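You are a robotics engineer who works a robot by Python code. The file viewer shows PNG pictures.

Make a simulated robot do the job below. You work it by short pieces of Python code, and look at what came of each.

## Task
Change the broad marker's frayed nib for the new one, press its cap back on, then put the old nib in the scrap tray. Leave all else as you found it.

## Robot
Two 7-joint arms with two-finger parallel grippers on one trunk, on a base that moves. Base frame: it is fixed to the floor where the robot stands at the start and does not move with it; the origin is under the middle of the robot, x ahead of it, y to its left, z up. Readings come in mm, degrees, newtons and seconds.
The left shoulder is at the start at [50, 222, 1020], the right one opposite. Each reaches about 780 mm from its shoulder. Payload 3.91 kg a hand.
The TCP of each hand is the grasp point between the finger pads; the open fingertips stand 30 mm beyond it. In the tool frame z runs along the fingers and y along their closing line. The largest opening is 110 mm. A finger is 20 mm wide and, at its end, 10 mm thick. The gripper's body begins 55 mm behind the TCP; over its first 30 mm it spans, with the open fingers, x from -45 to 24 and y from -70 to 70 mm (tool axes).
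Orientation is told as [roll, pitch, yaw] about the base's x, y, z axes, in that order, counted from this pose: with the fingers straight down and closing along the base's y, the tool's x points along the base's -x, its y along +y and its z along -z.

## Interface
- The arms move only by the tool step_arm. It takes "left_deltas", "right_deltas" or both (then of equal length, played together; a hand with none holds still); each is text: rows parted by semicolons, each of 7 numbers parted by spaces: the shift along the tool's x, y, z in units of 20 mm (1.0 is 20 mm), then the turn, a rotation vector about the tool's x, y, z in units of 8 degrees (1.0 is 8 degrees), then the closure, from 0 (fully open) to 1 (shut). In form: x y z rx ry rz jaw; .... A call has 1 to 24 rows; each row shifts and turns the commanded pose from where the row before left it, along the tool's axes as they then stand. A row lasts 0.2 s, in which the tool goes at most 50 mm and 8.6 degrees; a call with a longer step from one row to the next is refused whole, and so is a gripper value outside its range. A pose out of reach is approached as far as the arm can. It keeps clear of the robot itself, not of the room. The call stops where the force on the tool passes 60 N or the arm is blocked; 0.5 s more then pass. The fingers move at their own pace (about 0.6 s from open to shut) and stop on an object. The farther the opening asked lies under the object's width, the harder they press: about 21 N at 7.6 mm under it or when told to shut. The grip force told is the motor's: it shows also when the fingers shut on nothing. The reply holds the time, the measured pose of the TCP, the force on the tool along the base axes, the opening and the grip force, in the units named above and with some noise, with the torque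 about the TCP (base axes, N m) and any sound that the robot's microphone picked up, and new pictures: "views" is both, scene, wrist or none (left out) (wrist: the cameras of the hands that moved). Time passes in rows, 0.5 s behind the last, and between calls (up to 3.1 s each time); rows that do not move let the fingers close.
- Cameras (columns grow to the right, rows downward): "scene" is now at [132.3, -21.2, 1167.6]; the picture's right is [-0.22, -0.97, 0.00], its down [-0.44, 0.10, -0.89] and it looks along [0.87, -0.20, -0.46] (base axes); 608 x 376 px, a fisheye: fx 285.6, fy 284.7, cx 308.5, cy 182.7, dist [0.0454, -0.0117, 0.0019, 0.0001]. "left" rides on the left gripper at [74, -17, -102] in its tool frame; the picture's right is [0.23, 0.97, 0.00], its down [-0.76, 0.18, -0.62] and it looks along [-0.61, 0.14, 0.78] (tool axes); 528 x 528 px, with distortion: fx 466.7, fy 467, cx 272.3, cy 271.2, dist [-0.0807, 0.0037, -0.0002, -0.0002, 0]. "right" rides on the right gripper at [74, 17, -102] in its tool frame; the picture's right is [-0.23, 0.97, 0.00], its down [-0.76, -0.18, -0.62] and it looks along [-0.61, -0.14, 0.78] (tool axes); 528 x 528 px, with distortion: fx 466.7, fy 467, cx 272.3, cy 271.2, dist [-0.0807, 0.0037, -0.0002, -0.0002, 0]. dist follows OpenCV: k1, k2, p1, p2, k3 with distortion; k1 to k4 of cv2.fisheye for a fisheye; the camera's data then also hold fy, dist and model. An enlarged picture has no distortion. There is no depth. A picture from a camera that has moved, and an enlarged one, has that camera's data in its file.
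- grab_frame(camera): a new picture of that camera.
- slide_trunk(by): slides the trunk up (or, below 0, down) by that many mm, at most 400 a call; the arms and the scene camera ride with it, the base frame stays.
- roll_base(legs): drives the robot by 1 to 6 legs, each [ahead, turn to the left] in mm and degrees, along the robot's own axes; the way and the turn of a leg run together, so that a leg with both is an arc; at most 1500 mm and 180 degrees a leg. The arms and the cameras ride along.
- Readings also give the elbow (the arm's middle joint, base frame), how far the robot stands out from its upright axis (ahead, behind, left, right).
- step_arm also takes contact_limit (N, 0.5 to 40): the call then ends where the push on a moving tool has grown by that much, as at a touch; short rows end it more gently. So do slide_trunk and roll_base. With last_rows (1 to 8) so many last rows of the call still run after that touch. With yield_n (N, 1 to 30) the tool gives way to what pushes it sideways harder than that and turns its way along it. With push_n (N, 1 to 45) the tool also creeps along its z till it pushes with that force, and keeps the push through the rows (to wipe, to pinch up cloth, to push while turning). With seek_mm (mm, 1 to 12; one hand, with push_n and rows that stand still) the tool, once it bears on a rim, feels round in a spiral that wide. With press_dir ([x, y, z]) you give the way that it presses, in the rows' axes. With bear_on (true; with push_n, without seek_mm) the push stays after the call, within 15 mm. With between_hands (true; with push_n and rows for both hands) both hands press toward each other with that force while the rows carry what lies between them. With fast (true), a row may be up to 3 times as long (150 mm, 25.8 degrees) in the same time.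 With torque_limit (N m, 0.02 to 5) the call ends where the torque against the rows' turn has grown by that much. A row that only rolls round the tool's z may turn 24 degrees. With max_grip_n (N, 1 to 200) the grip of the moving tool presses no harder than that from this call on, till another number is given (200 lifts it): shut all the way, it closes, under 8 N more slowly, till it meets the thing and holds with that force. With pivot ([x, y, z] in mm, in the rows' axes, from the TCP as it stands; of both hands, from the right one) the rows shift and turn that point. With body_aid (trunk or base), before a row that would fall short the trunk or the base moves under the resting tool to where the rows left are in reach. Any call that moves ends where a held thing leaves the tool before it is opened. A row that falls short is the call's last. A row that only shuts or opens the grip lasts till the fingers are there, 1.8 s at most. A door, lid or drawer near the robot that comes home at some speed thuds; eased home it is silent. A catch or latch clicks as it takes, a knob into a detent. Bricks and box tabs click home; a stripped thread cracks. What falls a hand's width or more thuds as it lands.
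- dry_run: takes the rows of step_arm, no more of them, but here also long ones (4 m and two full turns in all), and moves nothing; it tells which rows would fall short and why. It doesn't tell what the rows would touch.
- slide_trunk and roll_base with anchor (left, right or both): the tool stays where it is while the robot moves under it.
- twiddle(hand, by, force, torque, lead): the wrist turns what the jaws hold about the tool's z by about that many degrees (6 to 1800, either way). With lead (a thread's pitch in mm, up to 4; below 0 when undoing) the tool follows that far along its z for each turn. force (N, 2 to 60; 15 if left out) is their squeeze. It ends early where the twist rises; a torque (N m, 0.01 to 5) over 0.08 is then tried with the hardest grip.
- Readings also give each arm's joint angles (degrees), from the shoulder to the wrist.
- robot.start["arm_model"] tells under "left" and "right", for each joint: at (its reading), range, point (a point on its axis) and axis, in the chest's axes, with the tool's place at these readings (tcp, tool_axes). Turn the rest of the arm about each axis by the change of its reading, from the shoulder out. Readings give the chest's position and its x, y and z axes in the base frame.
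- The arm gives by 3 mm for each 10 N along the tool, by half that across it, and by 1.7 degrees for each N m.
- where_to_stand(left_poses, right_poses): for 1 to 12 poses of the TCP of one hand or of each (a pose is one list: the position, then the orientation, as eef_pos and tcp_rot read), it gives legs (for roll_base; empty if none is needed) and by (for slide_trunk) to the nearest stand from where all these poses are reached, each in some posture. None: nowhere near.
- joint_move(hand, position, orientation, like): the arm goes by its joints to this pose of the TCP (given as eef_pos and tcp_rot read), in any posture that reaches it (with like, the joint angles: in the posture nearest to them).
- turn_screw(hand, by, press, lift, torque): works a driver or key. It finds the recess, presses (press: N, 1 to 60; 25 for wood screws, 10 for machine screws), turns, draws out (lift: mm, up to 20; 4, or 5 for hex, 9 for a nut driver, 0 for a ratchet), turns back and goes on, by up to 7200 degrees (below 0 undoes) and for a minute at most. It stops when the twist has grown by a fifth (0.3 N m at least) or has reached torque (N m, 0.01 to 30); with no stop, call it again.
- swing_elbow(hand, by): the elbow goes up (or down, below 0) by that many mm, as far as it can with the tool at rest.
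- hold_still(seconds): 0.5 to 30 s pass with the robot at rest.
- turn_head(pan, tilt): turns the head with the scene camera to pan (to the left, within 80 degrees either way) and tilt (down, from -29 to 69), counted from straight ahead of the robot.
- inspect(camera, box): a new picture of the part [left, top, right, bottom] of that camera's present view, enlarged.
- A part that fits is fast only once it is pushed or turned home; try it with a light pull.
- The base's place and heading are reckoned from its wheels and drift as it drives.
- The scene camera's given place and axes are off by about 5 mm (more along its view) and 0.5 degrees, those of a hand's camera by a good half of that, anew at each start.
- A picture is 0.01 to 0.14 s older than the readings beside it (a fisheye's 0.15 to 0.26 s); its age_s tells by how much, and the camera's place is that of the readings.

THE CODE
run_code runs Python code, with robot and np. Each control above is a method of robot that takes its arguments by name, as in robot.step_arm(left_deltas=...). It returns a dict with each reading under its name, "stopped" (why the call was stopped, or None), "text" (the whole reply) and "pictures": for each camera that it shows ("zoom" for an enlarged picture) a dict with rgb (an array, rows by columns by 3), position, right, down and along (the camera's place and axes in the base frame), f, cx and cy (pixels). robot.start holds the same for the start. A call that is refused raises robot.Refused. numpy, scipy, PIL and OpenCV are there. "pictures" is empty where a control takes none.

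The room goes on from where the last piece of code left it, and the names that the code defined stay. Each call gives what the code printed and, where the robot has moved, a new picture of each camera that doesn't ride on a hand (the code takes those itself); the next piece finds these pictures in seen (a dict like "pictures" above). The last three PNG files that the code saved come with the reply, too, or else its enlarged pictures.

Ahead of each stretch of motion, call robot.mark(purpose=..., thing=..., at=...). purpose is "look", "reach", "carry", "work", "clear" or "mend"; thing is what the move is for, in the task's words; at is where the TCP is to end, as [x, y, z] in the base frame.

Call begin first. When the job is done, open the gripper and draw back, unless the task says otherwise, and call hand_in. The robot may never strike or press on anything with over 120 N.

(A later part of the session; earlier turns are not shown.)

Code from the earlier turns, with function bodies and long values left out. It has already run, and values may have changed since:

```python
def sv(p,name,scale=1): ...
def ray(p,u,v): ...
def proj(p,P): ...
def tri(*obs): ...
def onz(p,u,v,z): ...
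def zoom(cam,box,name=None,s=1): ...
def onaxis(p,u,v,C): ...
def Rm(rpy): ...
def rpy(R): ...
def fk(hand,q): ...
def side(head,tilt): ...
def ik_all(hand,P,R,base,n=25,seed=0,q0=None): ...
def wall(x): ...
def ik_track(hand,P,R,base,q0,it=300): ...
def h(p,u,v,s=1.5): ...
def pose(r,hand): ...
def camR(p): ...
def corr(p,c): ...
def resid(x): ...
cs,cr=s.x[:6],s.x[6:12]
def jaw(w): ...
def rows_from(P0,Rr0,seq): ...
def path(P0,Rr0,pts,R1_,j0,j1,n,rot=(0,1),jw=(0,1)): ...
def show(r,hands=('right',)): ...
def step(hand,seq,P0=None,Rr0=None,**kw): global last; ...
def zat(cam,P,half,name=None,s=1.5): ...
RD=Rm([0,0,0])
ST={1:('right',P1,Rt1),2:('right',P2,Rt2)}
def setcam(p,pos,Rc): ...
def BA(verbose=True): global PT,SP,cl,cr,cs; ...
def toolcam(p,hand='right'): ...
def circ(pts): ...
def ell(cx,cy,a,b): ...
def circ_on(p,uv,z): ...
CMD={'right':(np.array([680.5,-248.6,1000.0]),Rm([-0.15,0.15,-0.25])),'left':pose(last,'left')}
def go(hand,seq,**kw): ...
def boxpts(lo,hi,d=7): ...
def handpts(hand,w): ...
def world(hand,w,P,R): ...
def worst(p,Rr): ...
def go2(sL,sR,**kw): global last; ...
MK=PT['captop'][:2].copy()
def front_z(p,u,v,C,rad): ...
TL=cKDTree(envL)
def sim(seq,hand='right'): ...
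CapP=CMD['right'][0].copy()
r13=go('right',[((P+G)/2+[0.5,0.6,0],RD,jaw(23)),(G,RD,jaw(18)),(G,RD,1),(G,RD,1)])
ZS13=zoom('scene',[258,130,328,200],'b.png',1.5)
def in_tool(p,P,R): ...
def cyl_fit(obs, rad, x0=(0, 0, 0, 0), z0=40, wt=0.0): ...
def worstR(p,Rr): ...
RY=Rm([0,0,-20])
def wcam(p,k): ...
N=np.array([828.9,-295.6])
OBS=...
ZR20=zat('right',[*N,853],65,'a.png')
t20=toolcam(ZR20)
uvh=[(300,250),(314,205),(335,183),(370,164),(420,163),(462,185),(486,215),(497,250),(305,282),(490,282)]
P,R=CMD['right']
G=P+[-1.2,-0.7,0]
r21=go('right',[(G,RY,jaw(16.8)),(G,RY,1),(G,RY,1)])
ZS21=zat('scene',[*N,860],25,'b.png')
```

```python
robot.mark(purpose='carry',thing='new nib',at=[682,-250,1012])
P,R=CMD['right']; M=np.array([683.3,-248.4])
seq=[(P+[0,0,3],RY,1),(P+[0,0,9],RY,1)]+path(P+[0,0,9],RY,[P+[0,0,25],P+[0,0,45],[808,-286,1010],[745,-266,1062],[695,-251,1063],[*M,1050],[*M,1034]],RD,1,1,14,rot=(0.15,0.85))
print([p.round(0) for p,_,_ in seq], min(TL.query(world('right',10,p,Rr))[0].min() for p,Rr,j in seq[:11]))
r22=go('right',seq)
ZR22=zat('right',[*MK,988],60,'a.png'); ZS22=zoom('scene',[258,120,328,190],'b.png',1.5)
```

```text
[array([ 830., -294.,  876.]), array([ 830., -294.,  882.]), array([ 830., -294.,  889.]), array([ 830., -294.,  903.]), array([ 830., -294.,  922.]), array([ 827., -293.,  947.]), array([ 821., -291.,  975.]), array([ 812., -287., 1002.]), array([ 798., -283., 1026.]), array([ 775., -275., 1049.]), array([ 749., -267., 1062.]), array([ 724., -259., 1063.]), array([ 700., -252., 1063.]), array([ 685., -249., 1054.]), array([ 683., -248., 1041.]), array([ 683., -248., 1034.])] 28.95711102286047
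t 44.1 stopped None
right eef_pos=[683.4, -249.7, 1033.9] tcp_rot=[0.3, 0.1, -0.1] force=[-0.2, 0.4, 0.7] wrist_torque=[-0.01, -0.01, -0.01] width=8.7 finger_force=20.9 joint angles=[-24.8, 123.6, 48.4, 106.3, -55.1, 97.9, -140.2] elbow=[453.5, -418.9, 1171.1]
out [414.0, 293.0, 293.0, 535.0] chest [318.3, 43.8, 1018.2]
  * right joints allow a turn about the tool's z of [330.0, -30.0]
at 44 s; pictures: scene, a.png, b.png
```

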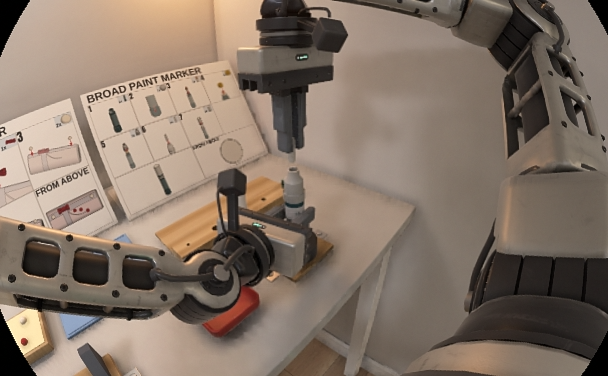

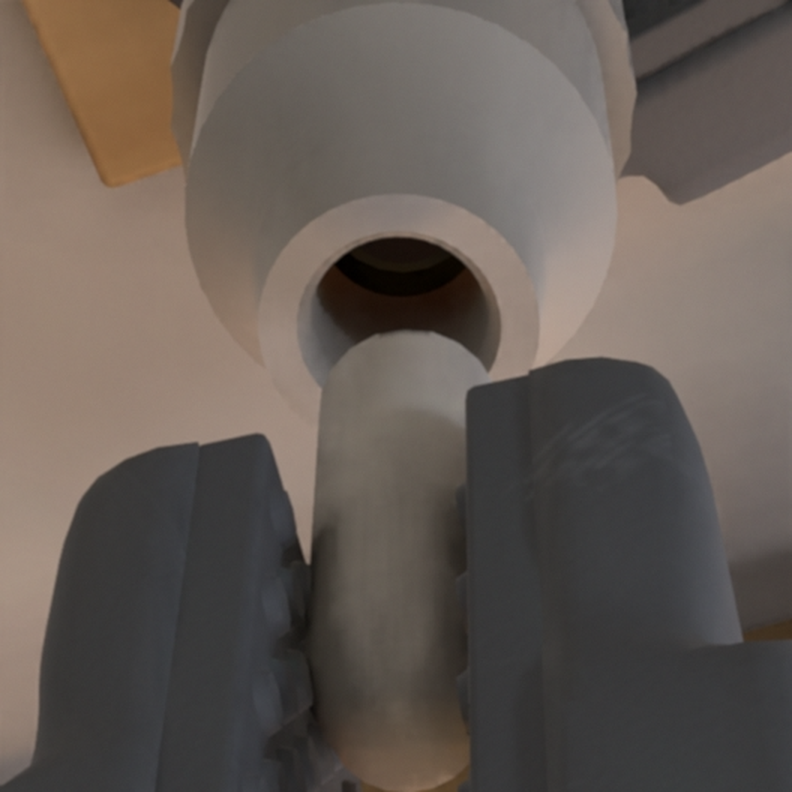

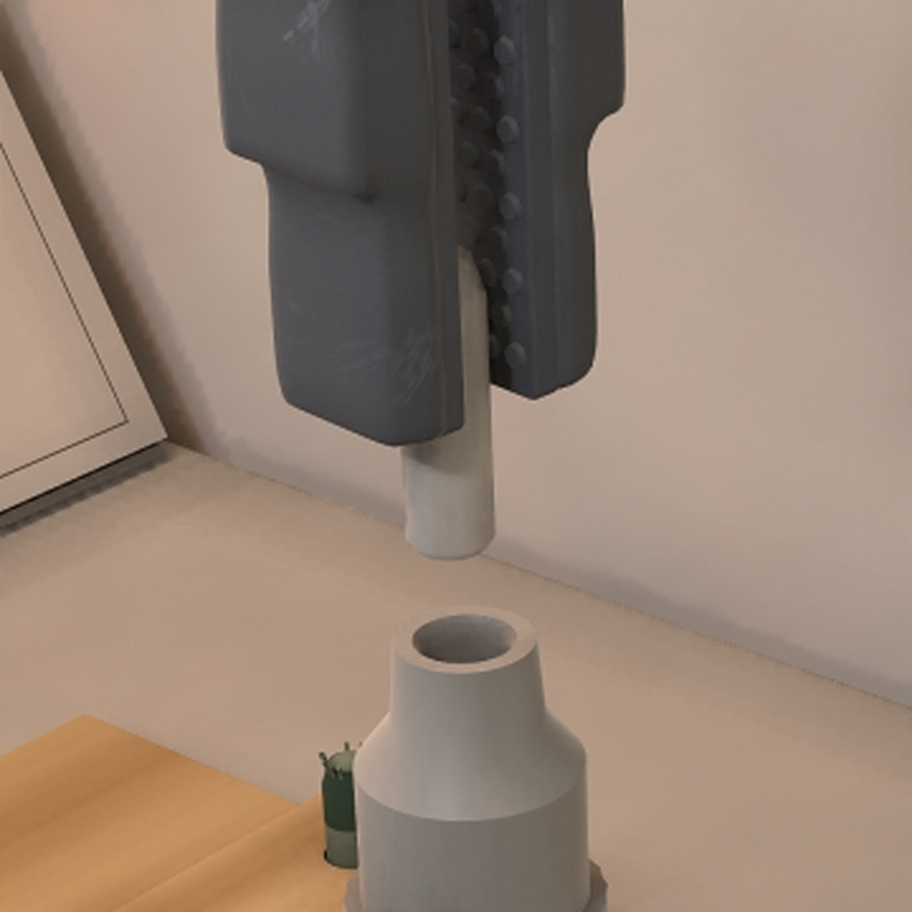

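```python
ST[22]=('right',*pose(r22,'right')); t22=toolcam(ZR22)
uvn=[(259,322),(540,328),(400,194),(300,232),(497,230),(305,423)]
c,rad=circ_on(t22,uvn,57); print(c,rad)
OBS+=[(22,(22,(10,4.35,30)),h(ZR22,466,389),4),(22,(22,(10,-4.35,30)),h(ZR22,265,432),4),
('S',(22,(10,4.35,30)),h(ZS22,466,427),4),('S',(22,(10,-4.35,30)),h(ZS22,533,400),4),
(22,'sock22',(ZR22,*proj(t22,[*c,57])),2),('S','sock22',h(ZS22,464,638.5),1.5)]
BA(False); Pt,Rt=SP[22]; st=Rt.T@(PT['sock22']-Pt); print('sock in tool',st,PT['sock22'],PT['sock'],Pt)
t22=toolcam(ZR22); s22=in_tool(corr(ZS22,cs),Pt,Rt)
x,f=cyl_fit([h(s22,402,452),h(s22,405,535),h(s22,487,293),h(s22,491,390),h(s22,496,533),h(t22,320,400),h(t22,311,560),h(t22,492,385)],4.93,z0=48,wt=2); print(x[:2],np.degrees(x[2:]),f)
print('bottom',onaxis(*h(s22,450.5,542),x[:2]))
print('offset (base)',Rt@np.r_[st[:2]-x[:2],0])
for z in (56,58,60): print(z,circ_on(t22,uvn,z),onz(*h(s22,464,638.5),z))
```

```text
[ 1.24 -0.75] 8.090206682029201
sock in tool [-0.18 -1.23 60.31] [ 684.42 -251.45  976.56] [ 681.59 -249.75  978.21] [ 684.37 -250.51 1036.87]
[-0.87 -0.77] [-1.28 -0.95] [ 0.03  0.13 -0.03  0.07  0.12 -0.06 -0.   -0.05 -0.04 -0.03]
bottom (array([-0.9 , -0.73, 48.34]), -0.043784018408846784)
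offset (base) [-0.69 -0.46 -0.  ]
56 (array([ 1.71, -0.63]), np.float64(8.038758799342448)) [ 6.39  4.14 56.  ]
58 (array([ 0.79, -0.88]), np.float64(8.139042551145453)) [ 3.44  1.59 58.  ]
60 (array([-0.13, -1.12]), np.float64(8.239326302948458)) [ 0.48 -0.95 60.  ]
at 44 s; pictures: none, as the robot has not moved
```

```python
print(ZS22['age_s'],ZR22['age_s'])
g=robot.grab_frame(camera='scene'); print(g['text'])
ZR23=zat('right',[*MK,988],60,'a.png'); ZS23=zoom('scene',[258,120,328,190],'b.png',1.5); print(ZS23['age_s'],ZR23['position'],ZR22['position'])
```

```text
0.198 0.1
taken
0.198 [ 609.7 -232.9 1139.1] [ 609.7 -232.9 1139.1]
at 44 s; pictures: a.png, b.png
```

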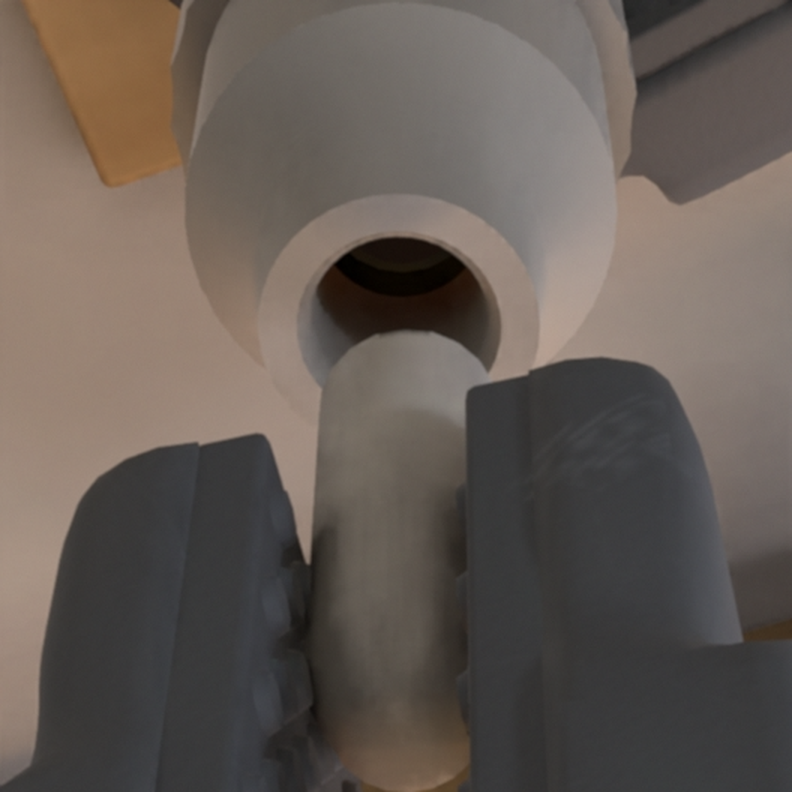

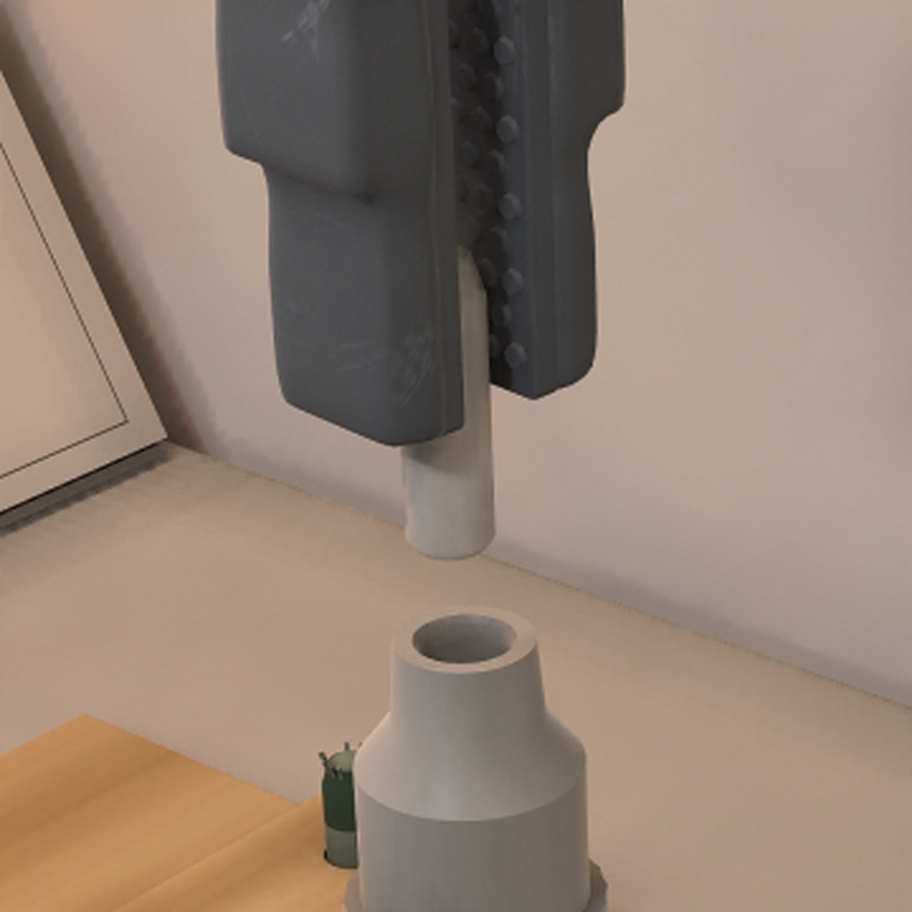

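```python
r23=last=robot.hold_still(seconds=0.5); show(r23)
ZR23=zat('right',[*MK,988],60,'a.png'); ZS23=zoom('scene',[258,120,328,190],'b.png',1.5); print(ZR23['position'])
```

```text
t 44.6 stopped None
right eef_pos=[683.5, -249.7, 1033.8] tcp_rot=[0.3, 0.1, -0.1] force=[-0.4, 0.5, 0.0] wrist_torque=[0.02, -0.03, 0.0] width=8.7 finger_force=21.6 joint angles=[-24.8, 123.6, 48.4, 106.3, -55.2, 97.8, -140.2] elbow=[453.5, -418.9, 1171.1]
out [414.0, 293.0, 293.0, 535.0] chest [318.2, 43.9, 1018.2]
  * left_mean force [-0.02, 0.15, -0.05]
  * right_mean force [0.26, -0.19, 0.34]
[ 609.7 -232.9 1139. ]
at 45 s; pictures: scene, a.png, b.png
```

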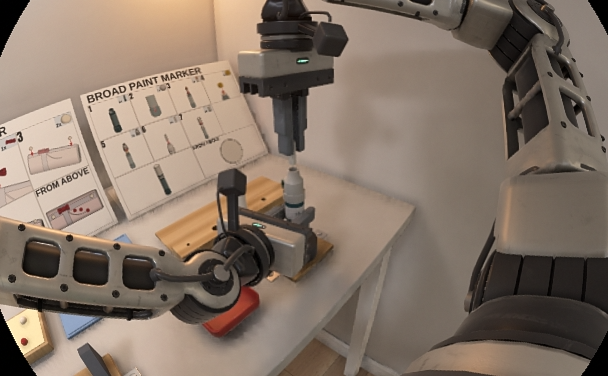

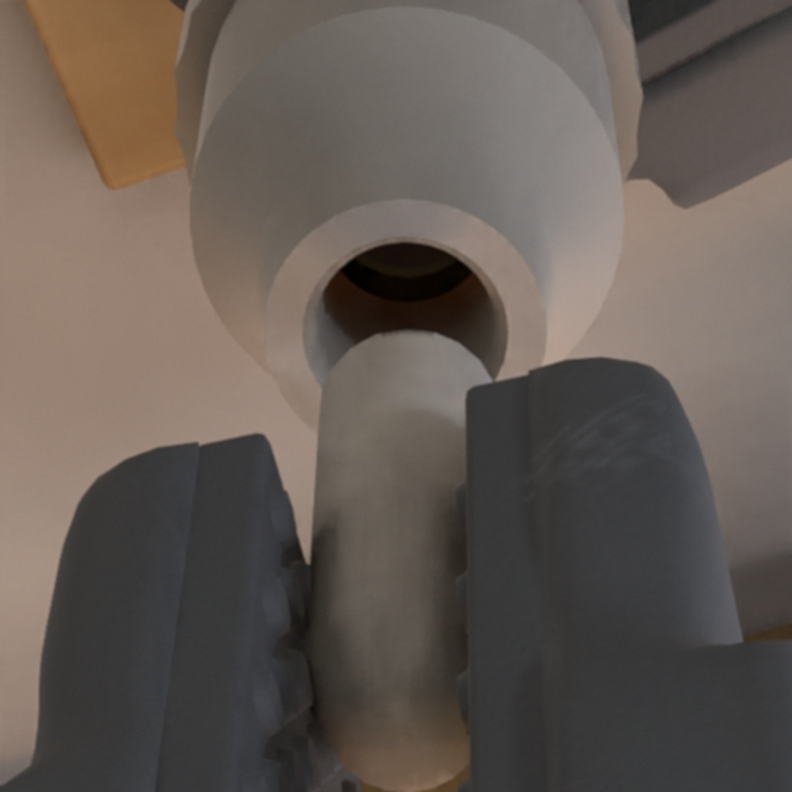

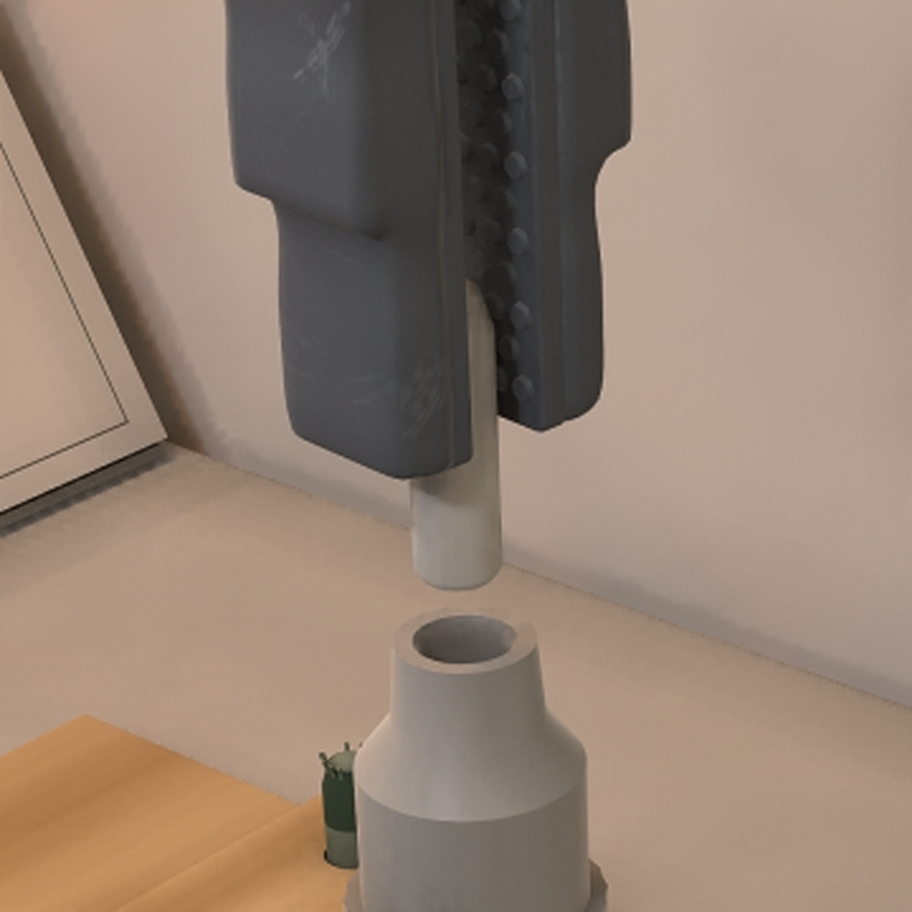

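```python
OBS=[o for o in OBS if not(o[0]=='S' and not isinstance(o[1],str) and o[1][0] in (2,3,6,12,14,19,22)) and o[0]!=22 and o[1]!='sock22' and not(o[0]==115 and not isinstance(o[1],str))]
del ST[22]; ST[23]=('right',*pose(r23,'right')); ST[13]=('right',*pose(r13,'right')); ST[21]=('right',*pose(r21,'right')); t23=toolcam(ZR23)
uvn=[(265.5,327),(547,333),(406,199),(306,237),(503,235),(311,428)]
c,rad=circ_on(t23,uvn,56); print(c,rad)
OBS+=[(23,(23,(10,4.35,30)),h(ZR23,466,389),4),(23,(23,(10,-4.35,30)),h(ZR23,265,432),4),
('S',(23,(10,4.35,30)),h(ZS23,472,460),3),('S',(23,(10,-4.35,30)),h(ZS23,540,433),3),
('S',(13,(10,4.25,30)),h(ZS13,486,545),3),('S',(13,(10,-4.25,30)),h(ZS13,549,516),3),
('S',(21,(10,4.3,30)),h(ZS21,456,572),2),('S',(21,(10,-4.3,30)),h(ZS21,514,557),2),
(23,'sock23',(ZR23,*proj(t23,[*c,56])),2),('S','sock23',h(ZS23,464.5,639.5),1.5)]
BA(False); print(cs,cr,cl); Pt,Rt=SP[23]; st=Rt.T@(PT['sock23']-Pt); print('sock in tool',st,PT['sock23'],PT['sock'],PT['captop'],Pt)
t23=toolcam(ZR23); s23=in_tool(corr(ZS23,cs),Pt,Rt)
x,f=cyl_fit([h(s23,410,485),h(s23,413,566),h(s23,494,326),h(s23,498,420),h(s23,502.5,564),h(t23,320,400),h(t23,311,560),h(t23,494,383)],4.93,z0=48,wt=2); print(x[:2],np.degrees(x[2:]),f)
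print('bottom',onaxis(*h(s23,458,573),x[:2]))
print('offset (base)',Rt@np.r_[st[:2]-x[:2],0])
# marker's lean
xm,f=cyl_fit([h(s23,354,772),h(s23,361,905),h(s23,586,765),h(s23,590,905),h(t23,191,190),h(t23,205,80),h(t23,622,185),h(t23,608,60)],13.55,z0=75,wt=0.5); print('marker',xm[:2],np.degrees(xm[2:]),f)
```

```text
[ 1.32 -0.35] 8.061033470526127
[ 1.87  4.06  7.57 -0.13 -0.55  0.35] [ 1.9   0.04 -3.12  0.05  0.05 -0.11] [-0.3  -2.35  2.75  0.14 -0.4  -0.03]
sock in tool [ 1.18 -0.39 56.36] [ 682.59 -249.94  978.41] [ 681.29 -249.25  979.28] [ 682.21 -250.06 1006.4 ] [ 683.88 -249.84 1034.77]
[ 0.9  -0.26] [-1.2  -1.17] [-0.06  0.05 -0.04  0.05  0.02 -0.12 -0.   -0.1  -0.04 -0.04]
bottom (array([ 0.88, -0.24, 48.12]), -0.02806403045381941)
offset (base) [-0.29 -0.12 -0.  ]
marker [ 1.09 -0.6 ] [ 0.11 -0.35] [-0.37 -0.19 -0.11 -0.06 -0.37 -0.23 -0.18 -0.06  0.   -0.  ]
at 45 s; pictures: none, as the robot has not moved
```

```python
robot.mark(purpose='work',thing='new nib',at=[683,-250,1010])
P,R=CMD['right']; G=P+[-0.3,-0.1,0]; Gn=G.copy()
r24=go('right',[(G-[0,0,d],RD,1) for d in (3,6,8.5,11,13.5,16,18.5,20.5,22.5)],contact_limit=5)
r24=last=robot.hold_still(seconds=0.5); show(r24)
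ZR24=zat('right',[*MK,988],60,'a.png'); ZS24=zoom('scene',[258,130,328,200],'b.png',1.5)
```

```text
t 46.8 stopped None
right eef_pos=[682.7, -248.6, 1011.9] tcp_rot=[0.2, 0.1, 0.0] force=[-0.7, -0.7, 0.8] wrist_torque=[-0.02, -0.01, 0.01] width=8.7 finger_force=20.8 joint angles=[-25.9, 122.1, 47.0, 109.4, -57.2, 94.9, -139.3] elbow=[456.2, -424.0, 1169.5]
out [413.0, 293.0, 293.0, 540.0] chest [318.2, 43.9, 1018.2]
  * right joints allow a turn about the tool's z of [330.0, -30.0]
t 47.3 stopped None
right eef_pos=[682.7, -248.6, 1011.8] tcp_rot=[0.2, 0.1, -0.1] force=[0.5, -1.6, -0.1] wrist_torque=[-0.01, -0.01, 0.0] width=8.7 finger_force=20.8 joint angles=[-26.0, 122.1, 47.0, 109.4, -57.2, 94.9, -139.3] elbow=[456.2, -424.0, 1169.5]
out [413.0, 293.0, 293.0, 540.0] chest [318.2, 43.9, 1018.2]
  * left_mean force [-0.29, 1.03, 0.44]
  * right_mean force [-0.05, -1.01, 0.27]
at 47 s; pictures: scene, a.png, b.png
```

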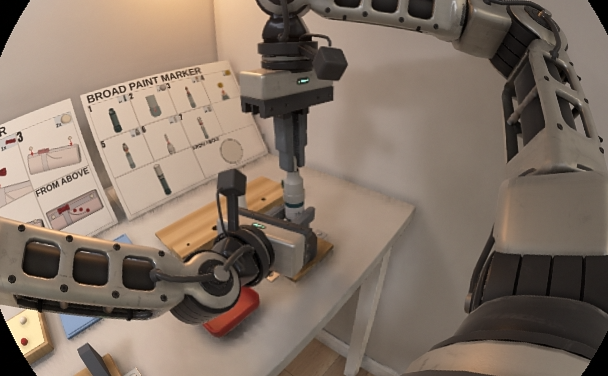

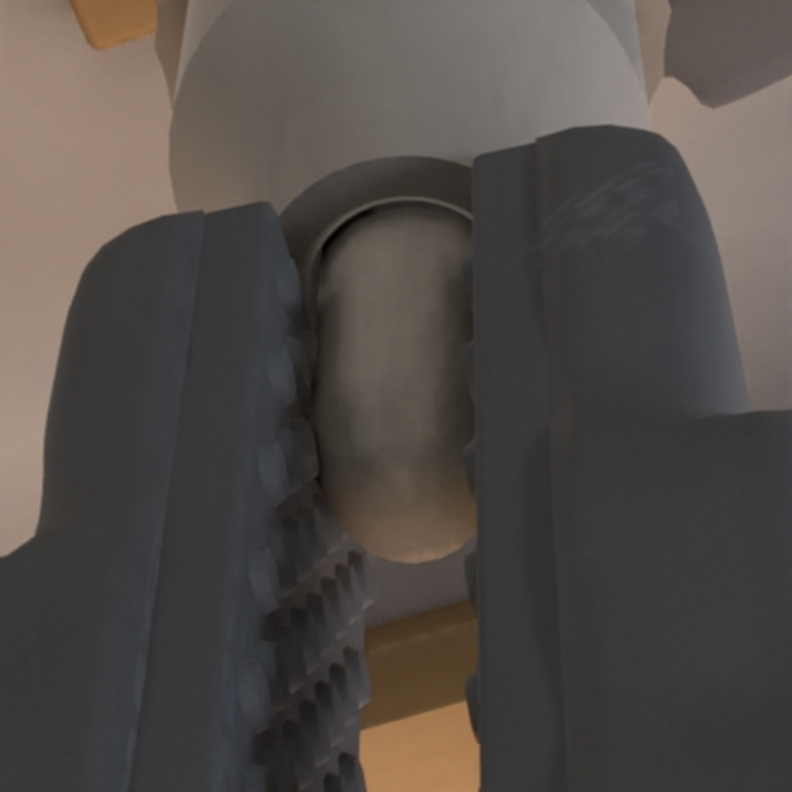

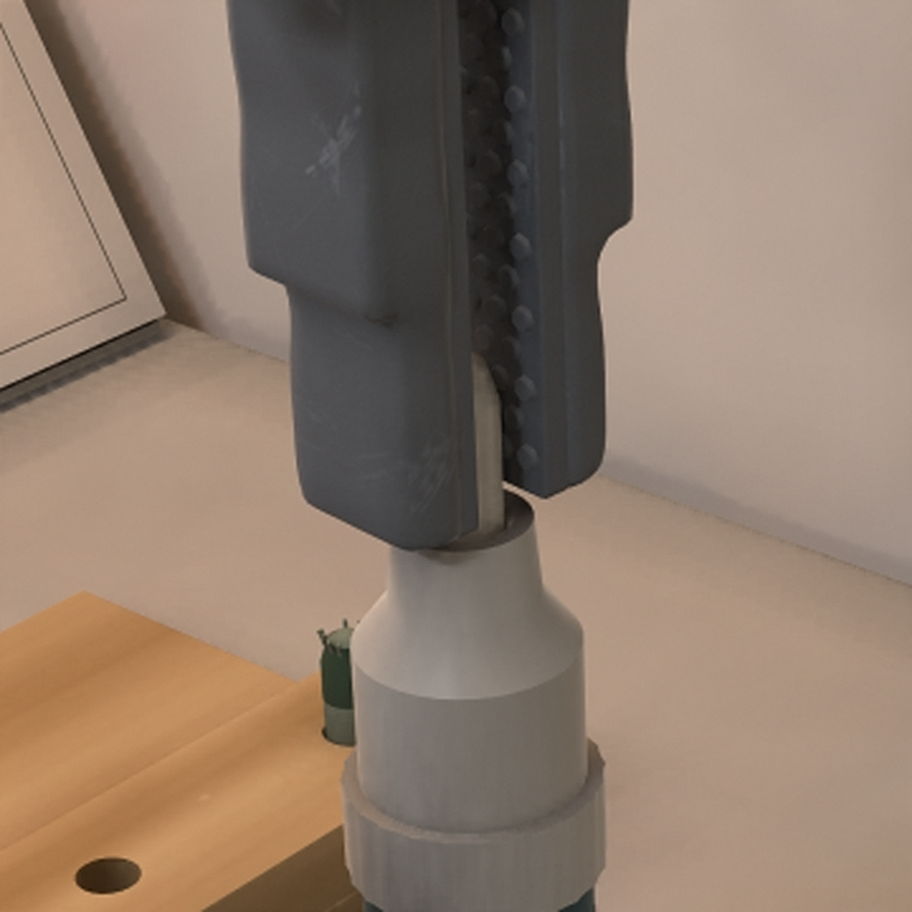

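```python
r25=last=robot.step_arm(right_deltas='; '.join(['0 0 0 0 0 0 1']*3),push_n=12); show(r25); print(r25['text'][:0])
ZR25=zat('right',[*MK,988],60,'a.png'); ZS25=zoom('scene',[258,130,328,200],'b.png',1.5)
```

```text
t 48.3 stopped None
right eef_pos=[682.6, -248.3, 1009.0] tcp_rot=[-0.1, 0.0, -0.1] force=[-0.5, -1.5, 12.6] wrist_torque=[-0.11, 0.12, -0.04] width=8.7 finger_force=21.4 joint angles=[-26.0, 121.9, 46.7, 110.0, -57.8, 94.5, -139.0] elbow=[457.8, -422.7, 1166.5]
out [412.0, 293.0, 293.0, 540.0] chest [317.8, 44.2, 1018.3]
  * left_mean force [0.71, 0.86, -1.18]
  * right_mean force [-0.21, -1.52, 8.7]
  * right joints allow a turn about the tool's z of [330.0, -30.0]
  * heard snap
at 48 s; pictures: scene, a.png, b.png
```

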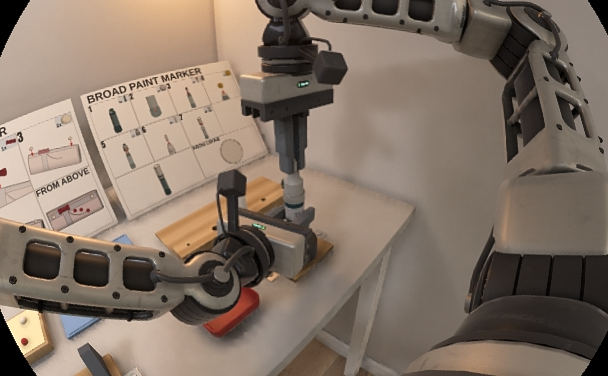

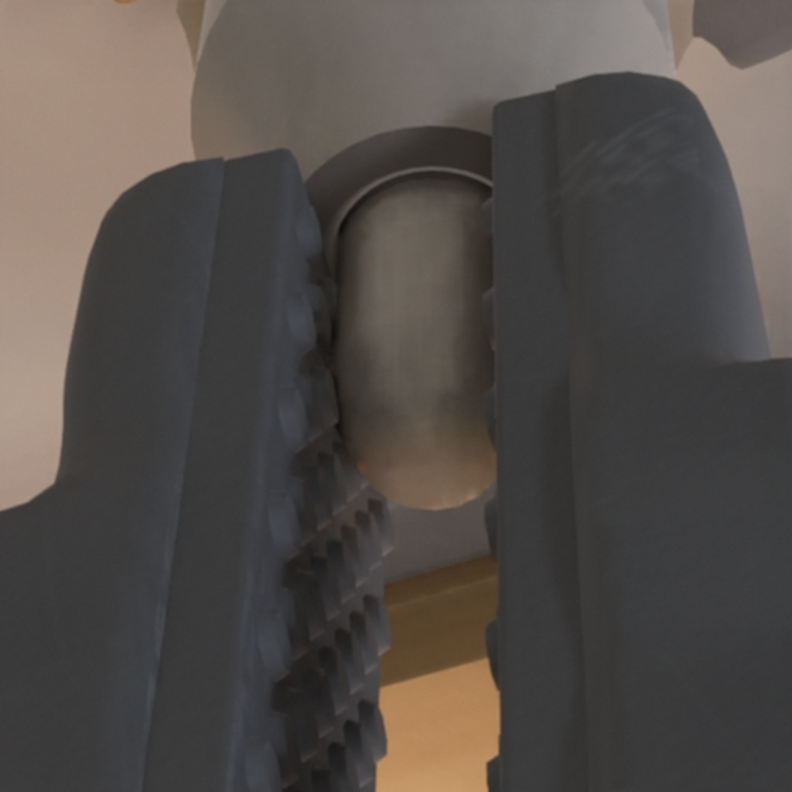

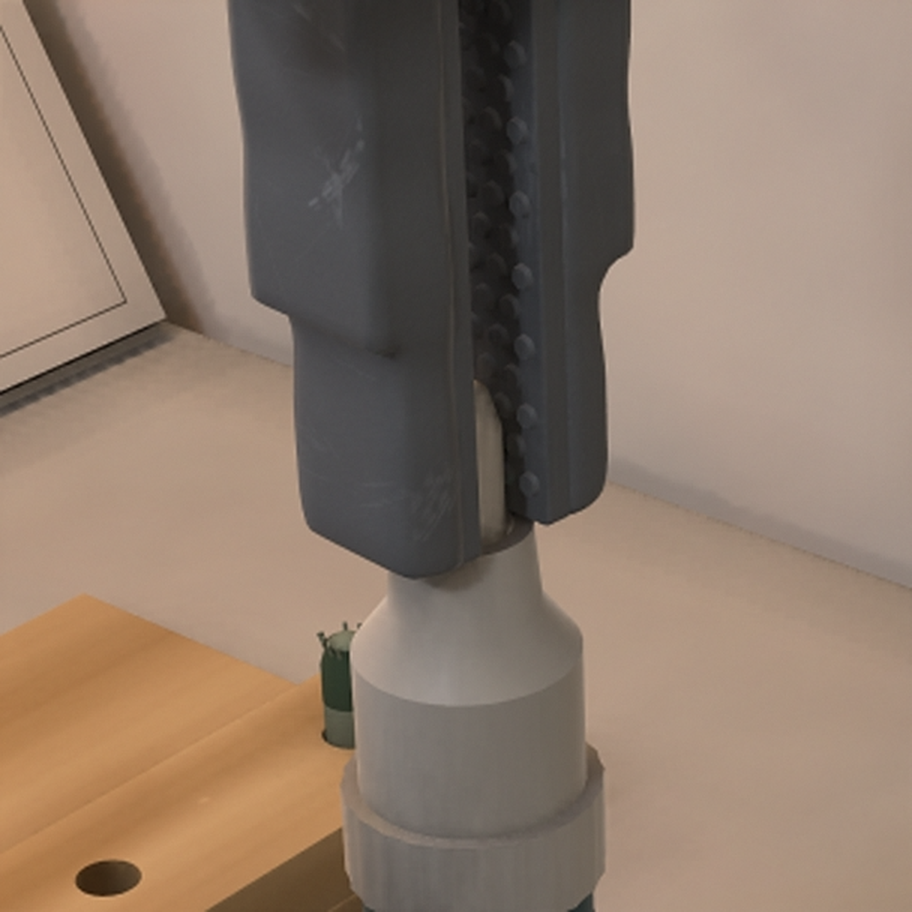

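```python
r=last=robot.hold_still(seconds=0.5); show(r)
```

```text
t 48.8 stopped None
right eef_pos=[682.7, -248.4, 1009.0] tcp_rot=[-0.1, 0.0, -0.1] force=[-0.3, -1.8, 13.2] wrist_torque=[-0.12, 0.09, 0.0] width=8.7 finger_force=21.1 joint angles=[-26.1, 121.9, 46.7, 109.9, -57.7, 94.5, -139.1] elbow=[457.8, -422.7, 1166.5]
out [412.0, 293.0, 293.0, 540.0] chest [317.8, 44.2, 1018.2]
  * left_mean force [1.21, 0.97, -1.35]
  * right_mean force [-0.09, -1.92, 13.38]
at 49 s; pictures: scene
```

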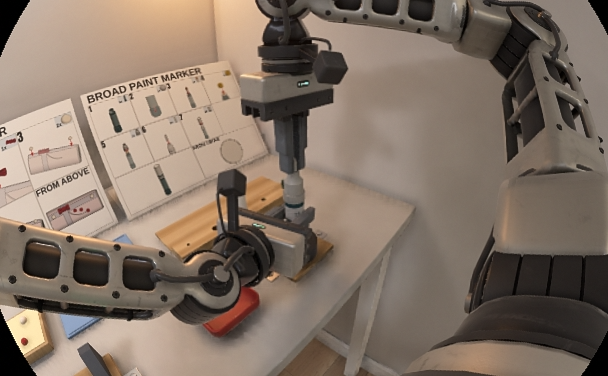

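```python
def up(d,j=1,n=2):
    global last
    last=robot.step_arm(right_deltas='; '.join([f'0 0 {-d/20:.4f} 0 0 0 {j}']+[f'0 0 0 0 0 0 {j}']*n)); r=last
    print(r['t'],r['right_eef_pos'],r.get('right_mean force'),r['right_force'],'L',r['left_eef_pos'],r.get('left_mean force'),r.get('heard'),r['stopped']); return r
r=up(1.2)
f=r['right_mean force'][2]
if f>4: r=up(f*0.3+0.9)
```

```text
49.5 [682.9, -248.6, 1009.0] [-0.42, -1.71, 10.49] [-0.4, -1.8, 11.1] L [678.9, -240.1, 904.9] [1.02, 0.49, -1.42] None None
50.2 [682.6, -248.4, 1009.2] [1.17, -1.89, 2.97] [0.8, -1.8, 2.4] L [678.8, -240.1, 905.0] [0.27, 1.82, -1.03] None None
at 50 s; pictures: scene
```

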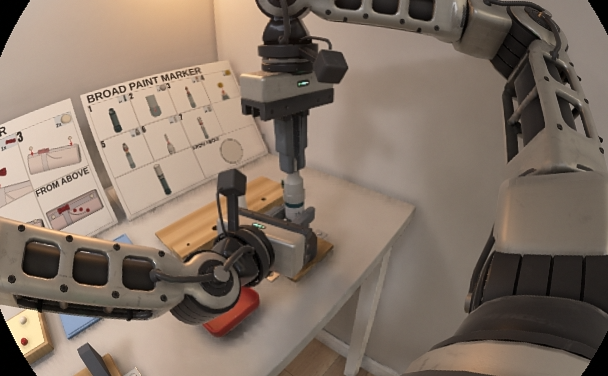

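```python
r=up(2.7,n=3)
ZR26=zat('right',[*MK,988],60,'a.png')
```

```text
51.1 [682.8, -249.4, 1010.3] [1.65, -1.93, -1.25] [2.6, -1.1, -1.7] L [678.6, -239.7, 905.9] [-1.06, 2.1, 0.35] None None
at 51 s; pictures: scene, a.png
```

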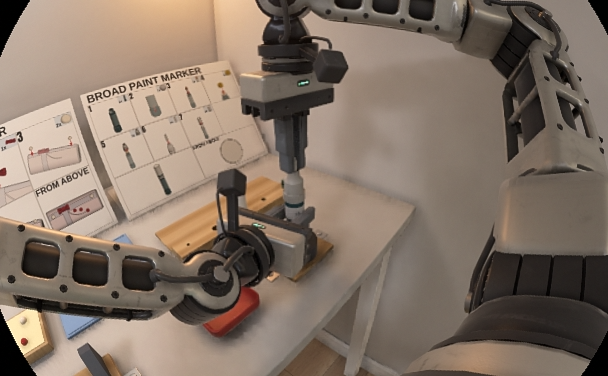

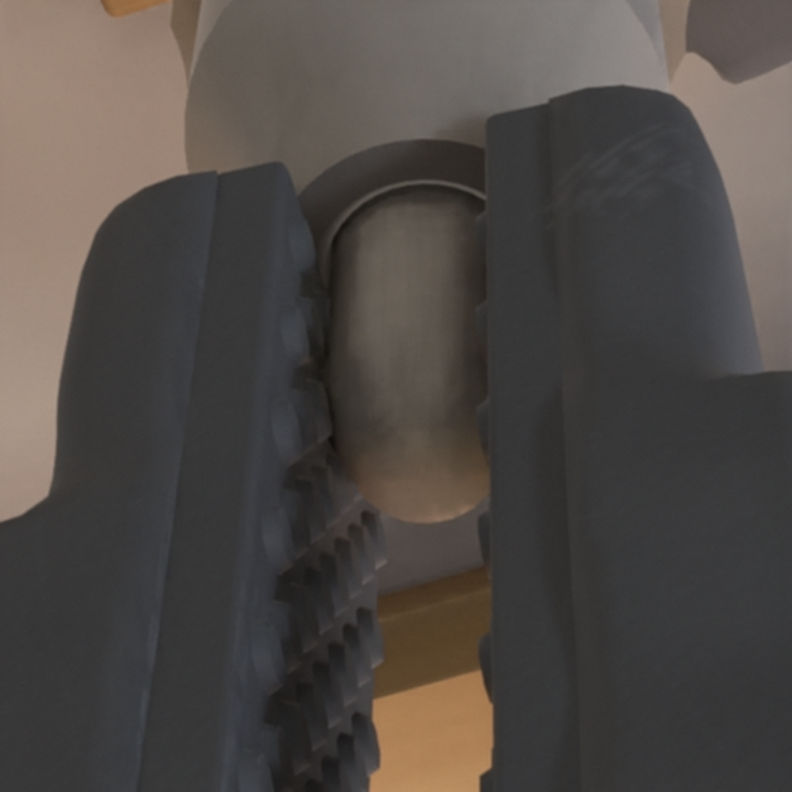

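```python
P=np.r_[Gn[:2],1011.3]; CMD['right']=(P,RD)
robot.mark(purpose='clear',thing='new nib',at=[683,-249,1011])
r=go('right',[(P,RD,jaw(26))])
robot.mark(purpose='reach',thing="broad marker's cap",at=[820,-231,897])
seq=path(P,RD,[P+[0,0,18],[692,-247.5,1049],[735,-243,1052],[795,-234,1010],CapP+[0,0,58],CapP+[0,0,30],CapP+[0,0,0.5]],RD,jaw(26),jaw(46),14,jw=(0.05,0.5))
seq.append(seq[-1])
print([p.round(0) for p,_,_ in seq], min(TL.query(world('right',110*(1-j),p,Rr))[0].min() for p,Rr,j in seq[3:]))
r27=go('right',seq)
ZR27=zoom('right',[90,0,450,360],'a.png',1.5); ZSnew=zoom('scene',[268,140,318,190],'b.png',1.5)
```

```text
t 51.7 stopped None
right eef_pos=[681.4, -248.1, 1010.2] tcp_rot=[0.0, 0.1, 0.0] force=[-0.5, -0.2, 0.4] wrist_torque=[-0.01, 0.02, 0.01] width=25.8 finger_force=0.0 joint angles=[-25.7, 122.1, 46.7, 109.8, -57.3, 94.7, -139.1] elbow=[454.1, -422.0, 1167.6]
out [412.0, 293.0, 293.0, 540.0] chest [318.2, 43.9, 1018.2]
  * left_mean force [-0.8, 1.12, 0.59]
  * right_mean force [0.93, -0.54, -0.65]
  * right joints allow a turn about the tool's z of [330.0, -30.0]
[array([ 683., -248., 1017.]), array([ 683., -248., 1030.]), array([ 690., -248., 1048.]), array([ 708., -246., 1051.]), array([ 735., -243., 1052.]), array([ 759., -240., 1044.]), array([ 782., -236., 1025.]), array([ 800., -233., 1004.]), array([ 814., -232.,  980.]), array([ 820., -231.,  956.]), array([ 820., -231.,  934.]), array([ 820., -231.,  916.]), array([ 820., -231.,  904.]), array([ 820., -231.,  898.]), array([ 820., -231.,  898.])] 19.49764264907158
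t 54.9 stopped None
right eef_pos=[818.1, -230.0, 898.8] tcp_rot=[0.1, 0.4, -0.1] force=[-0.3, -1.3, 0.0] wrist_torque=[0.01, 0.0, 0.02] width=45.6 finger_force=0.0 joint angles=[-53.8, 140.1, 45.9, 84.6, -60.1, 76.0, -149.6] elbow=[566.2, -355.0, 1148.0]
out [549.0, 293.0, 293.0, 476.0] chest [318.2, 43.9, 1018.7]
  * right joints allow a turn about the tool's z of [320.0, -20.0]
at 55 s; pictures: scene, a.png, b.png
```

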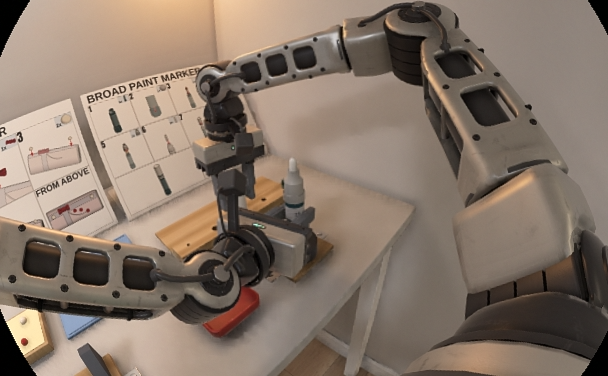

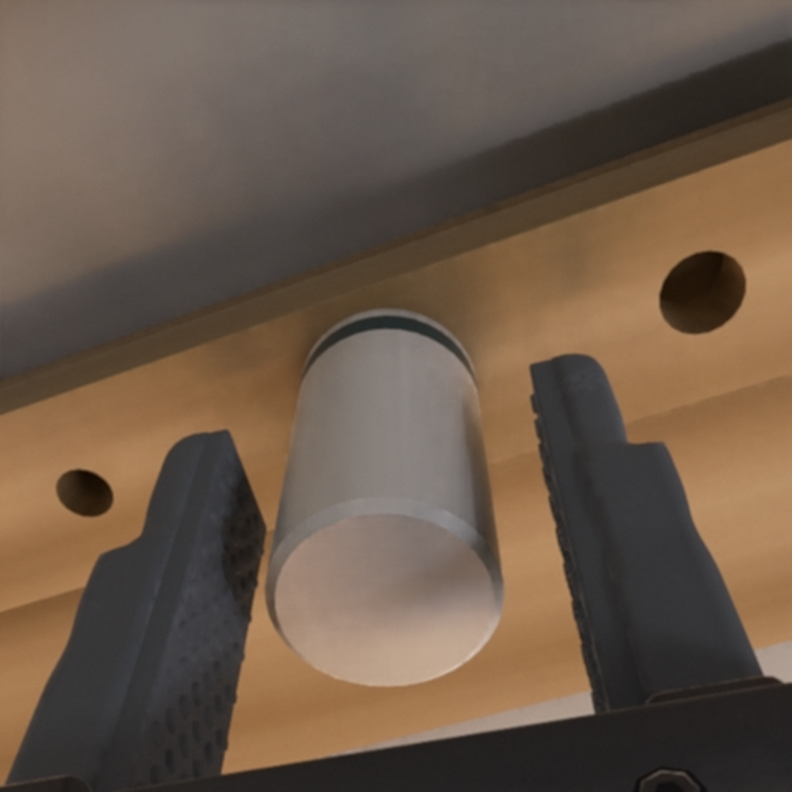

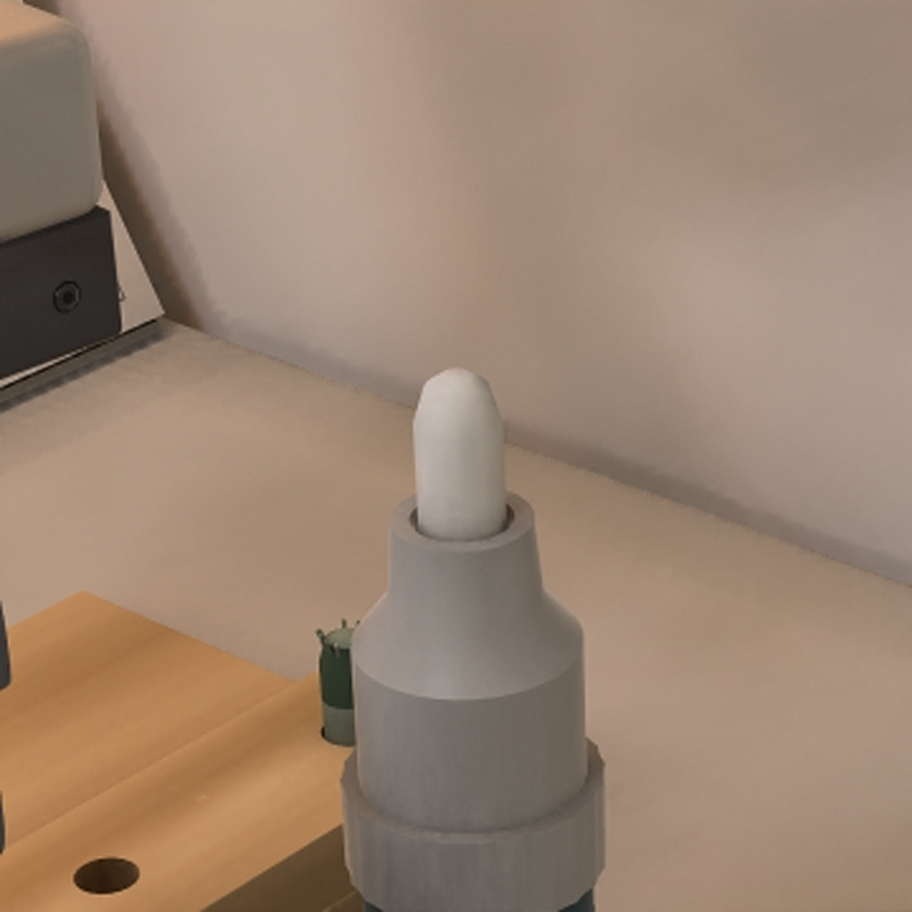

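```python
P,R=CMD['right']; G=P+[1.0,-0.7,-1.3]
r28=go('right',[(G,RD,jaw(40)),(G,RD,jaw(35)),(G,RD,1),(G,RD,1)])
ZR28=zoom('right',[90,0,450,360],'a.png',1.5)
```

```text
t 55.9 stopped None
right eef_pos=[821.3, -230.7, 896.8] tcp_rot=[0.1, 0.4, -0.1] force=[-0.2, -0.6, -0.4] wrist_torque=[-0.02, -0.02, 0.01] width=31.2 finger_force=20.7 joint angles=[-54.3, 140.3, 45.9, 84.0, -60.1, 75.9, -150.0] elbow=[570.4, -356.8, 1148.7]
out [551.0, 293.0, 293.0, 475.0] chest [318.2, 43.9, 1018.7]
  * left_mean force [0.15, 0.0, 0.01]
  * right_mean force [-0.03, 0.11, 0.06]
  * right joints allow a turn about the tool's z of [320.0, -20.0]
at 56 s; pictures: scene, a.png
```

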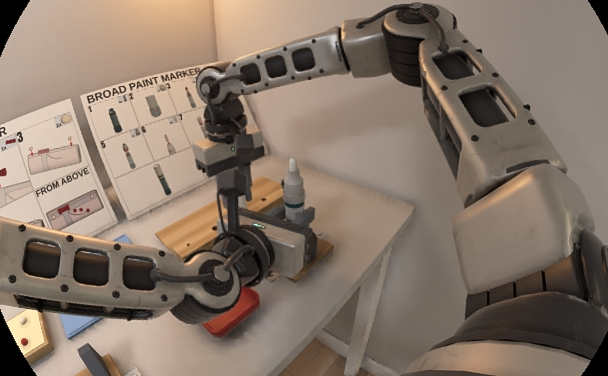

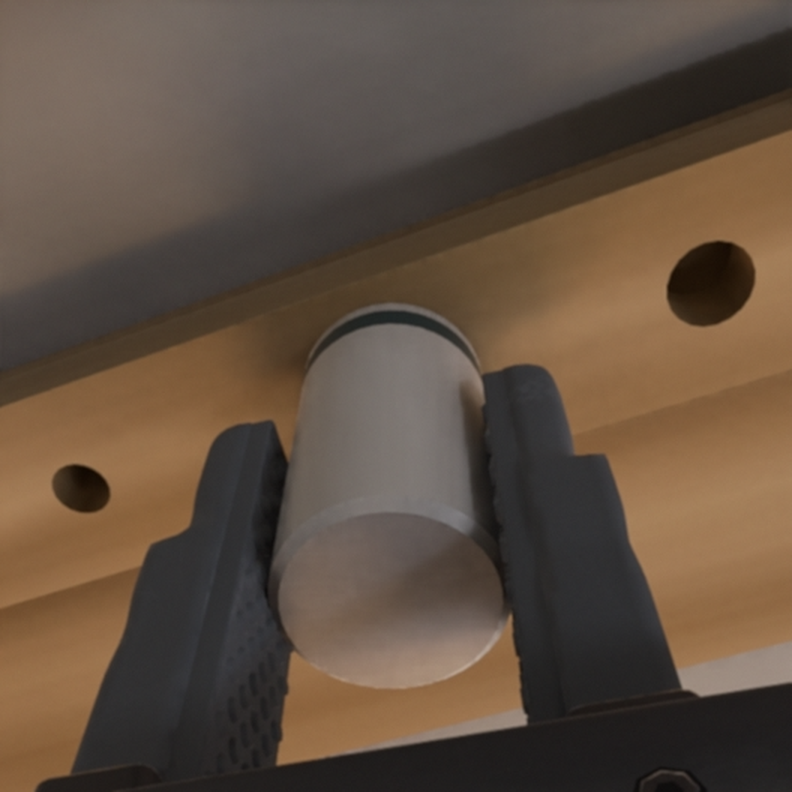

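```python
robot.mark(purpose='carry',thing="broad marker's cap",at=[682,-249,1001])
P,R=CMD['right']; M=np.array([682.3,-248.6])
seq=path(P,RD,[P+[0,0,25],[812,-233,985],[772,-238,1055],[715,-245,1083],[688,-248,1078],[*M,1060],[*M,1023]],RD,1,1,15); seq.append(seq[-1])
print([p.round(0) for p,_,_ in seq])
r29=go('right',seq)
ZL29=zoom('left',[70,0,470,400],'a.png',1.5); ZS29=zoom('scene',[258,150,328,220],'b.png',1.5); ZR29=zat('right',[*MK,962],80,'c.png')
```

```text
[array([ 821., -232.,  903.]), array([ 821., -232.,  916.]), array([ 821., -232.,  934.]), array([ 818., -232.,  957.]), array([ 813., -233.,  982.]), array([ 804., -234., 1009.]), array([ 788., -236., 1036.]), array([ 770., -238., 1057.]), array([ 745., -241., 1074.]), array([ 718., -245., 1083.]), array([ 691., -248., 1079.]), array([ 682., -249., 1061.]), array([ 682., -249., 1043.]), array([ 682., -249., 1029.]), array([ 682., -249., 1023.]), array([ 682., -249., 1023.])]
t 59.3 stopped None
right eef_pos=[683.0, -249.6, 1022.2] tcp_rot=[0.1, 0.1, -0.1] force=[0.7, 0.5, 0.0] wrist_torque=[0.0, -0.01, 0.02] width=31.2 finger_force=20.9 joint angles=[-24.2, 123.4, 46.0, 108.2, -55.7, 95.4, -140.0] elbow=[453.3, -418.7, 1174.6]
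out [413.0, 293.0, 293.0, 536.0] chest [318.3, 43.9, 1018.3]
  * right joints allow a turn about the tool's z of [330.0, -30.0]
at 59 s; pictures: scene, a.png, b.png, c.png
```

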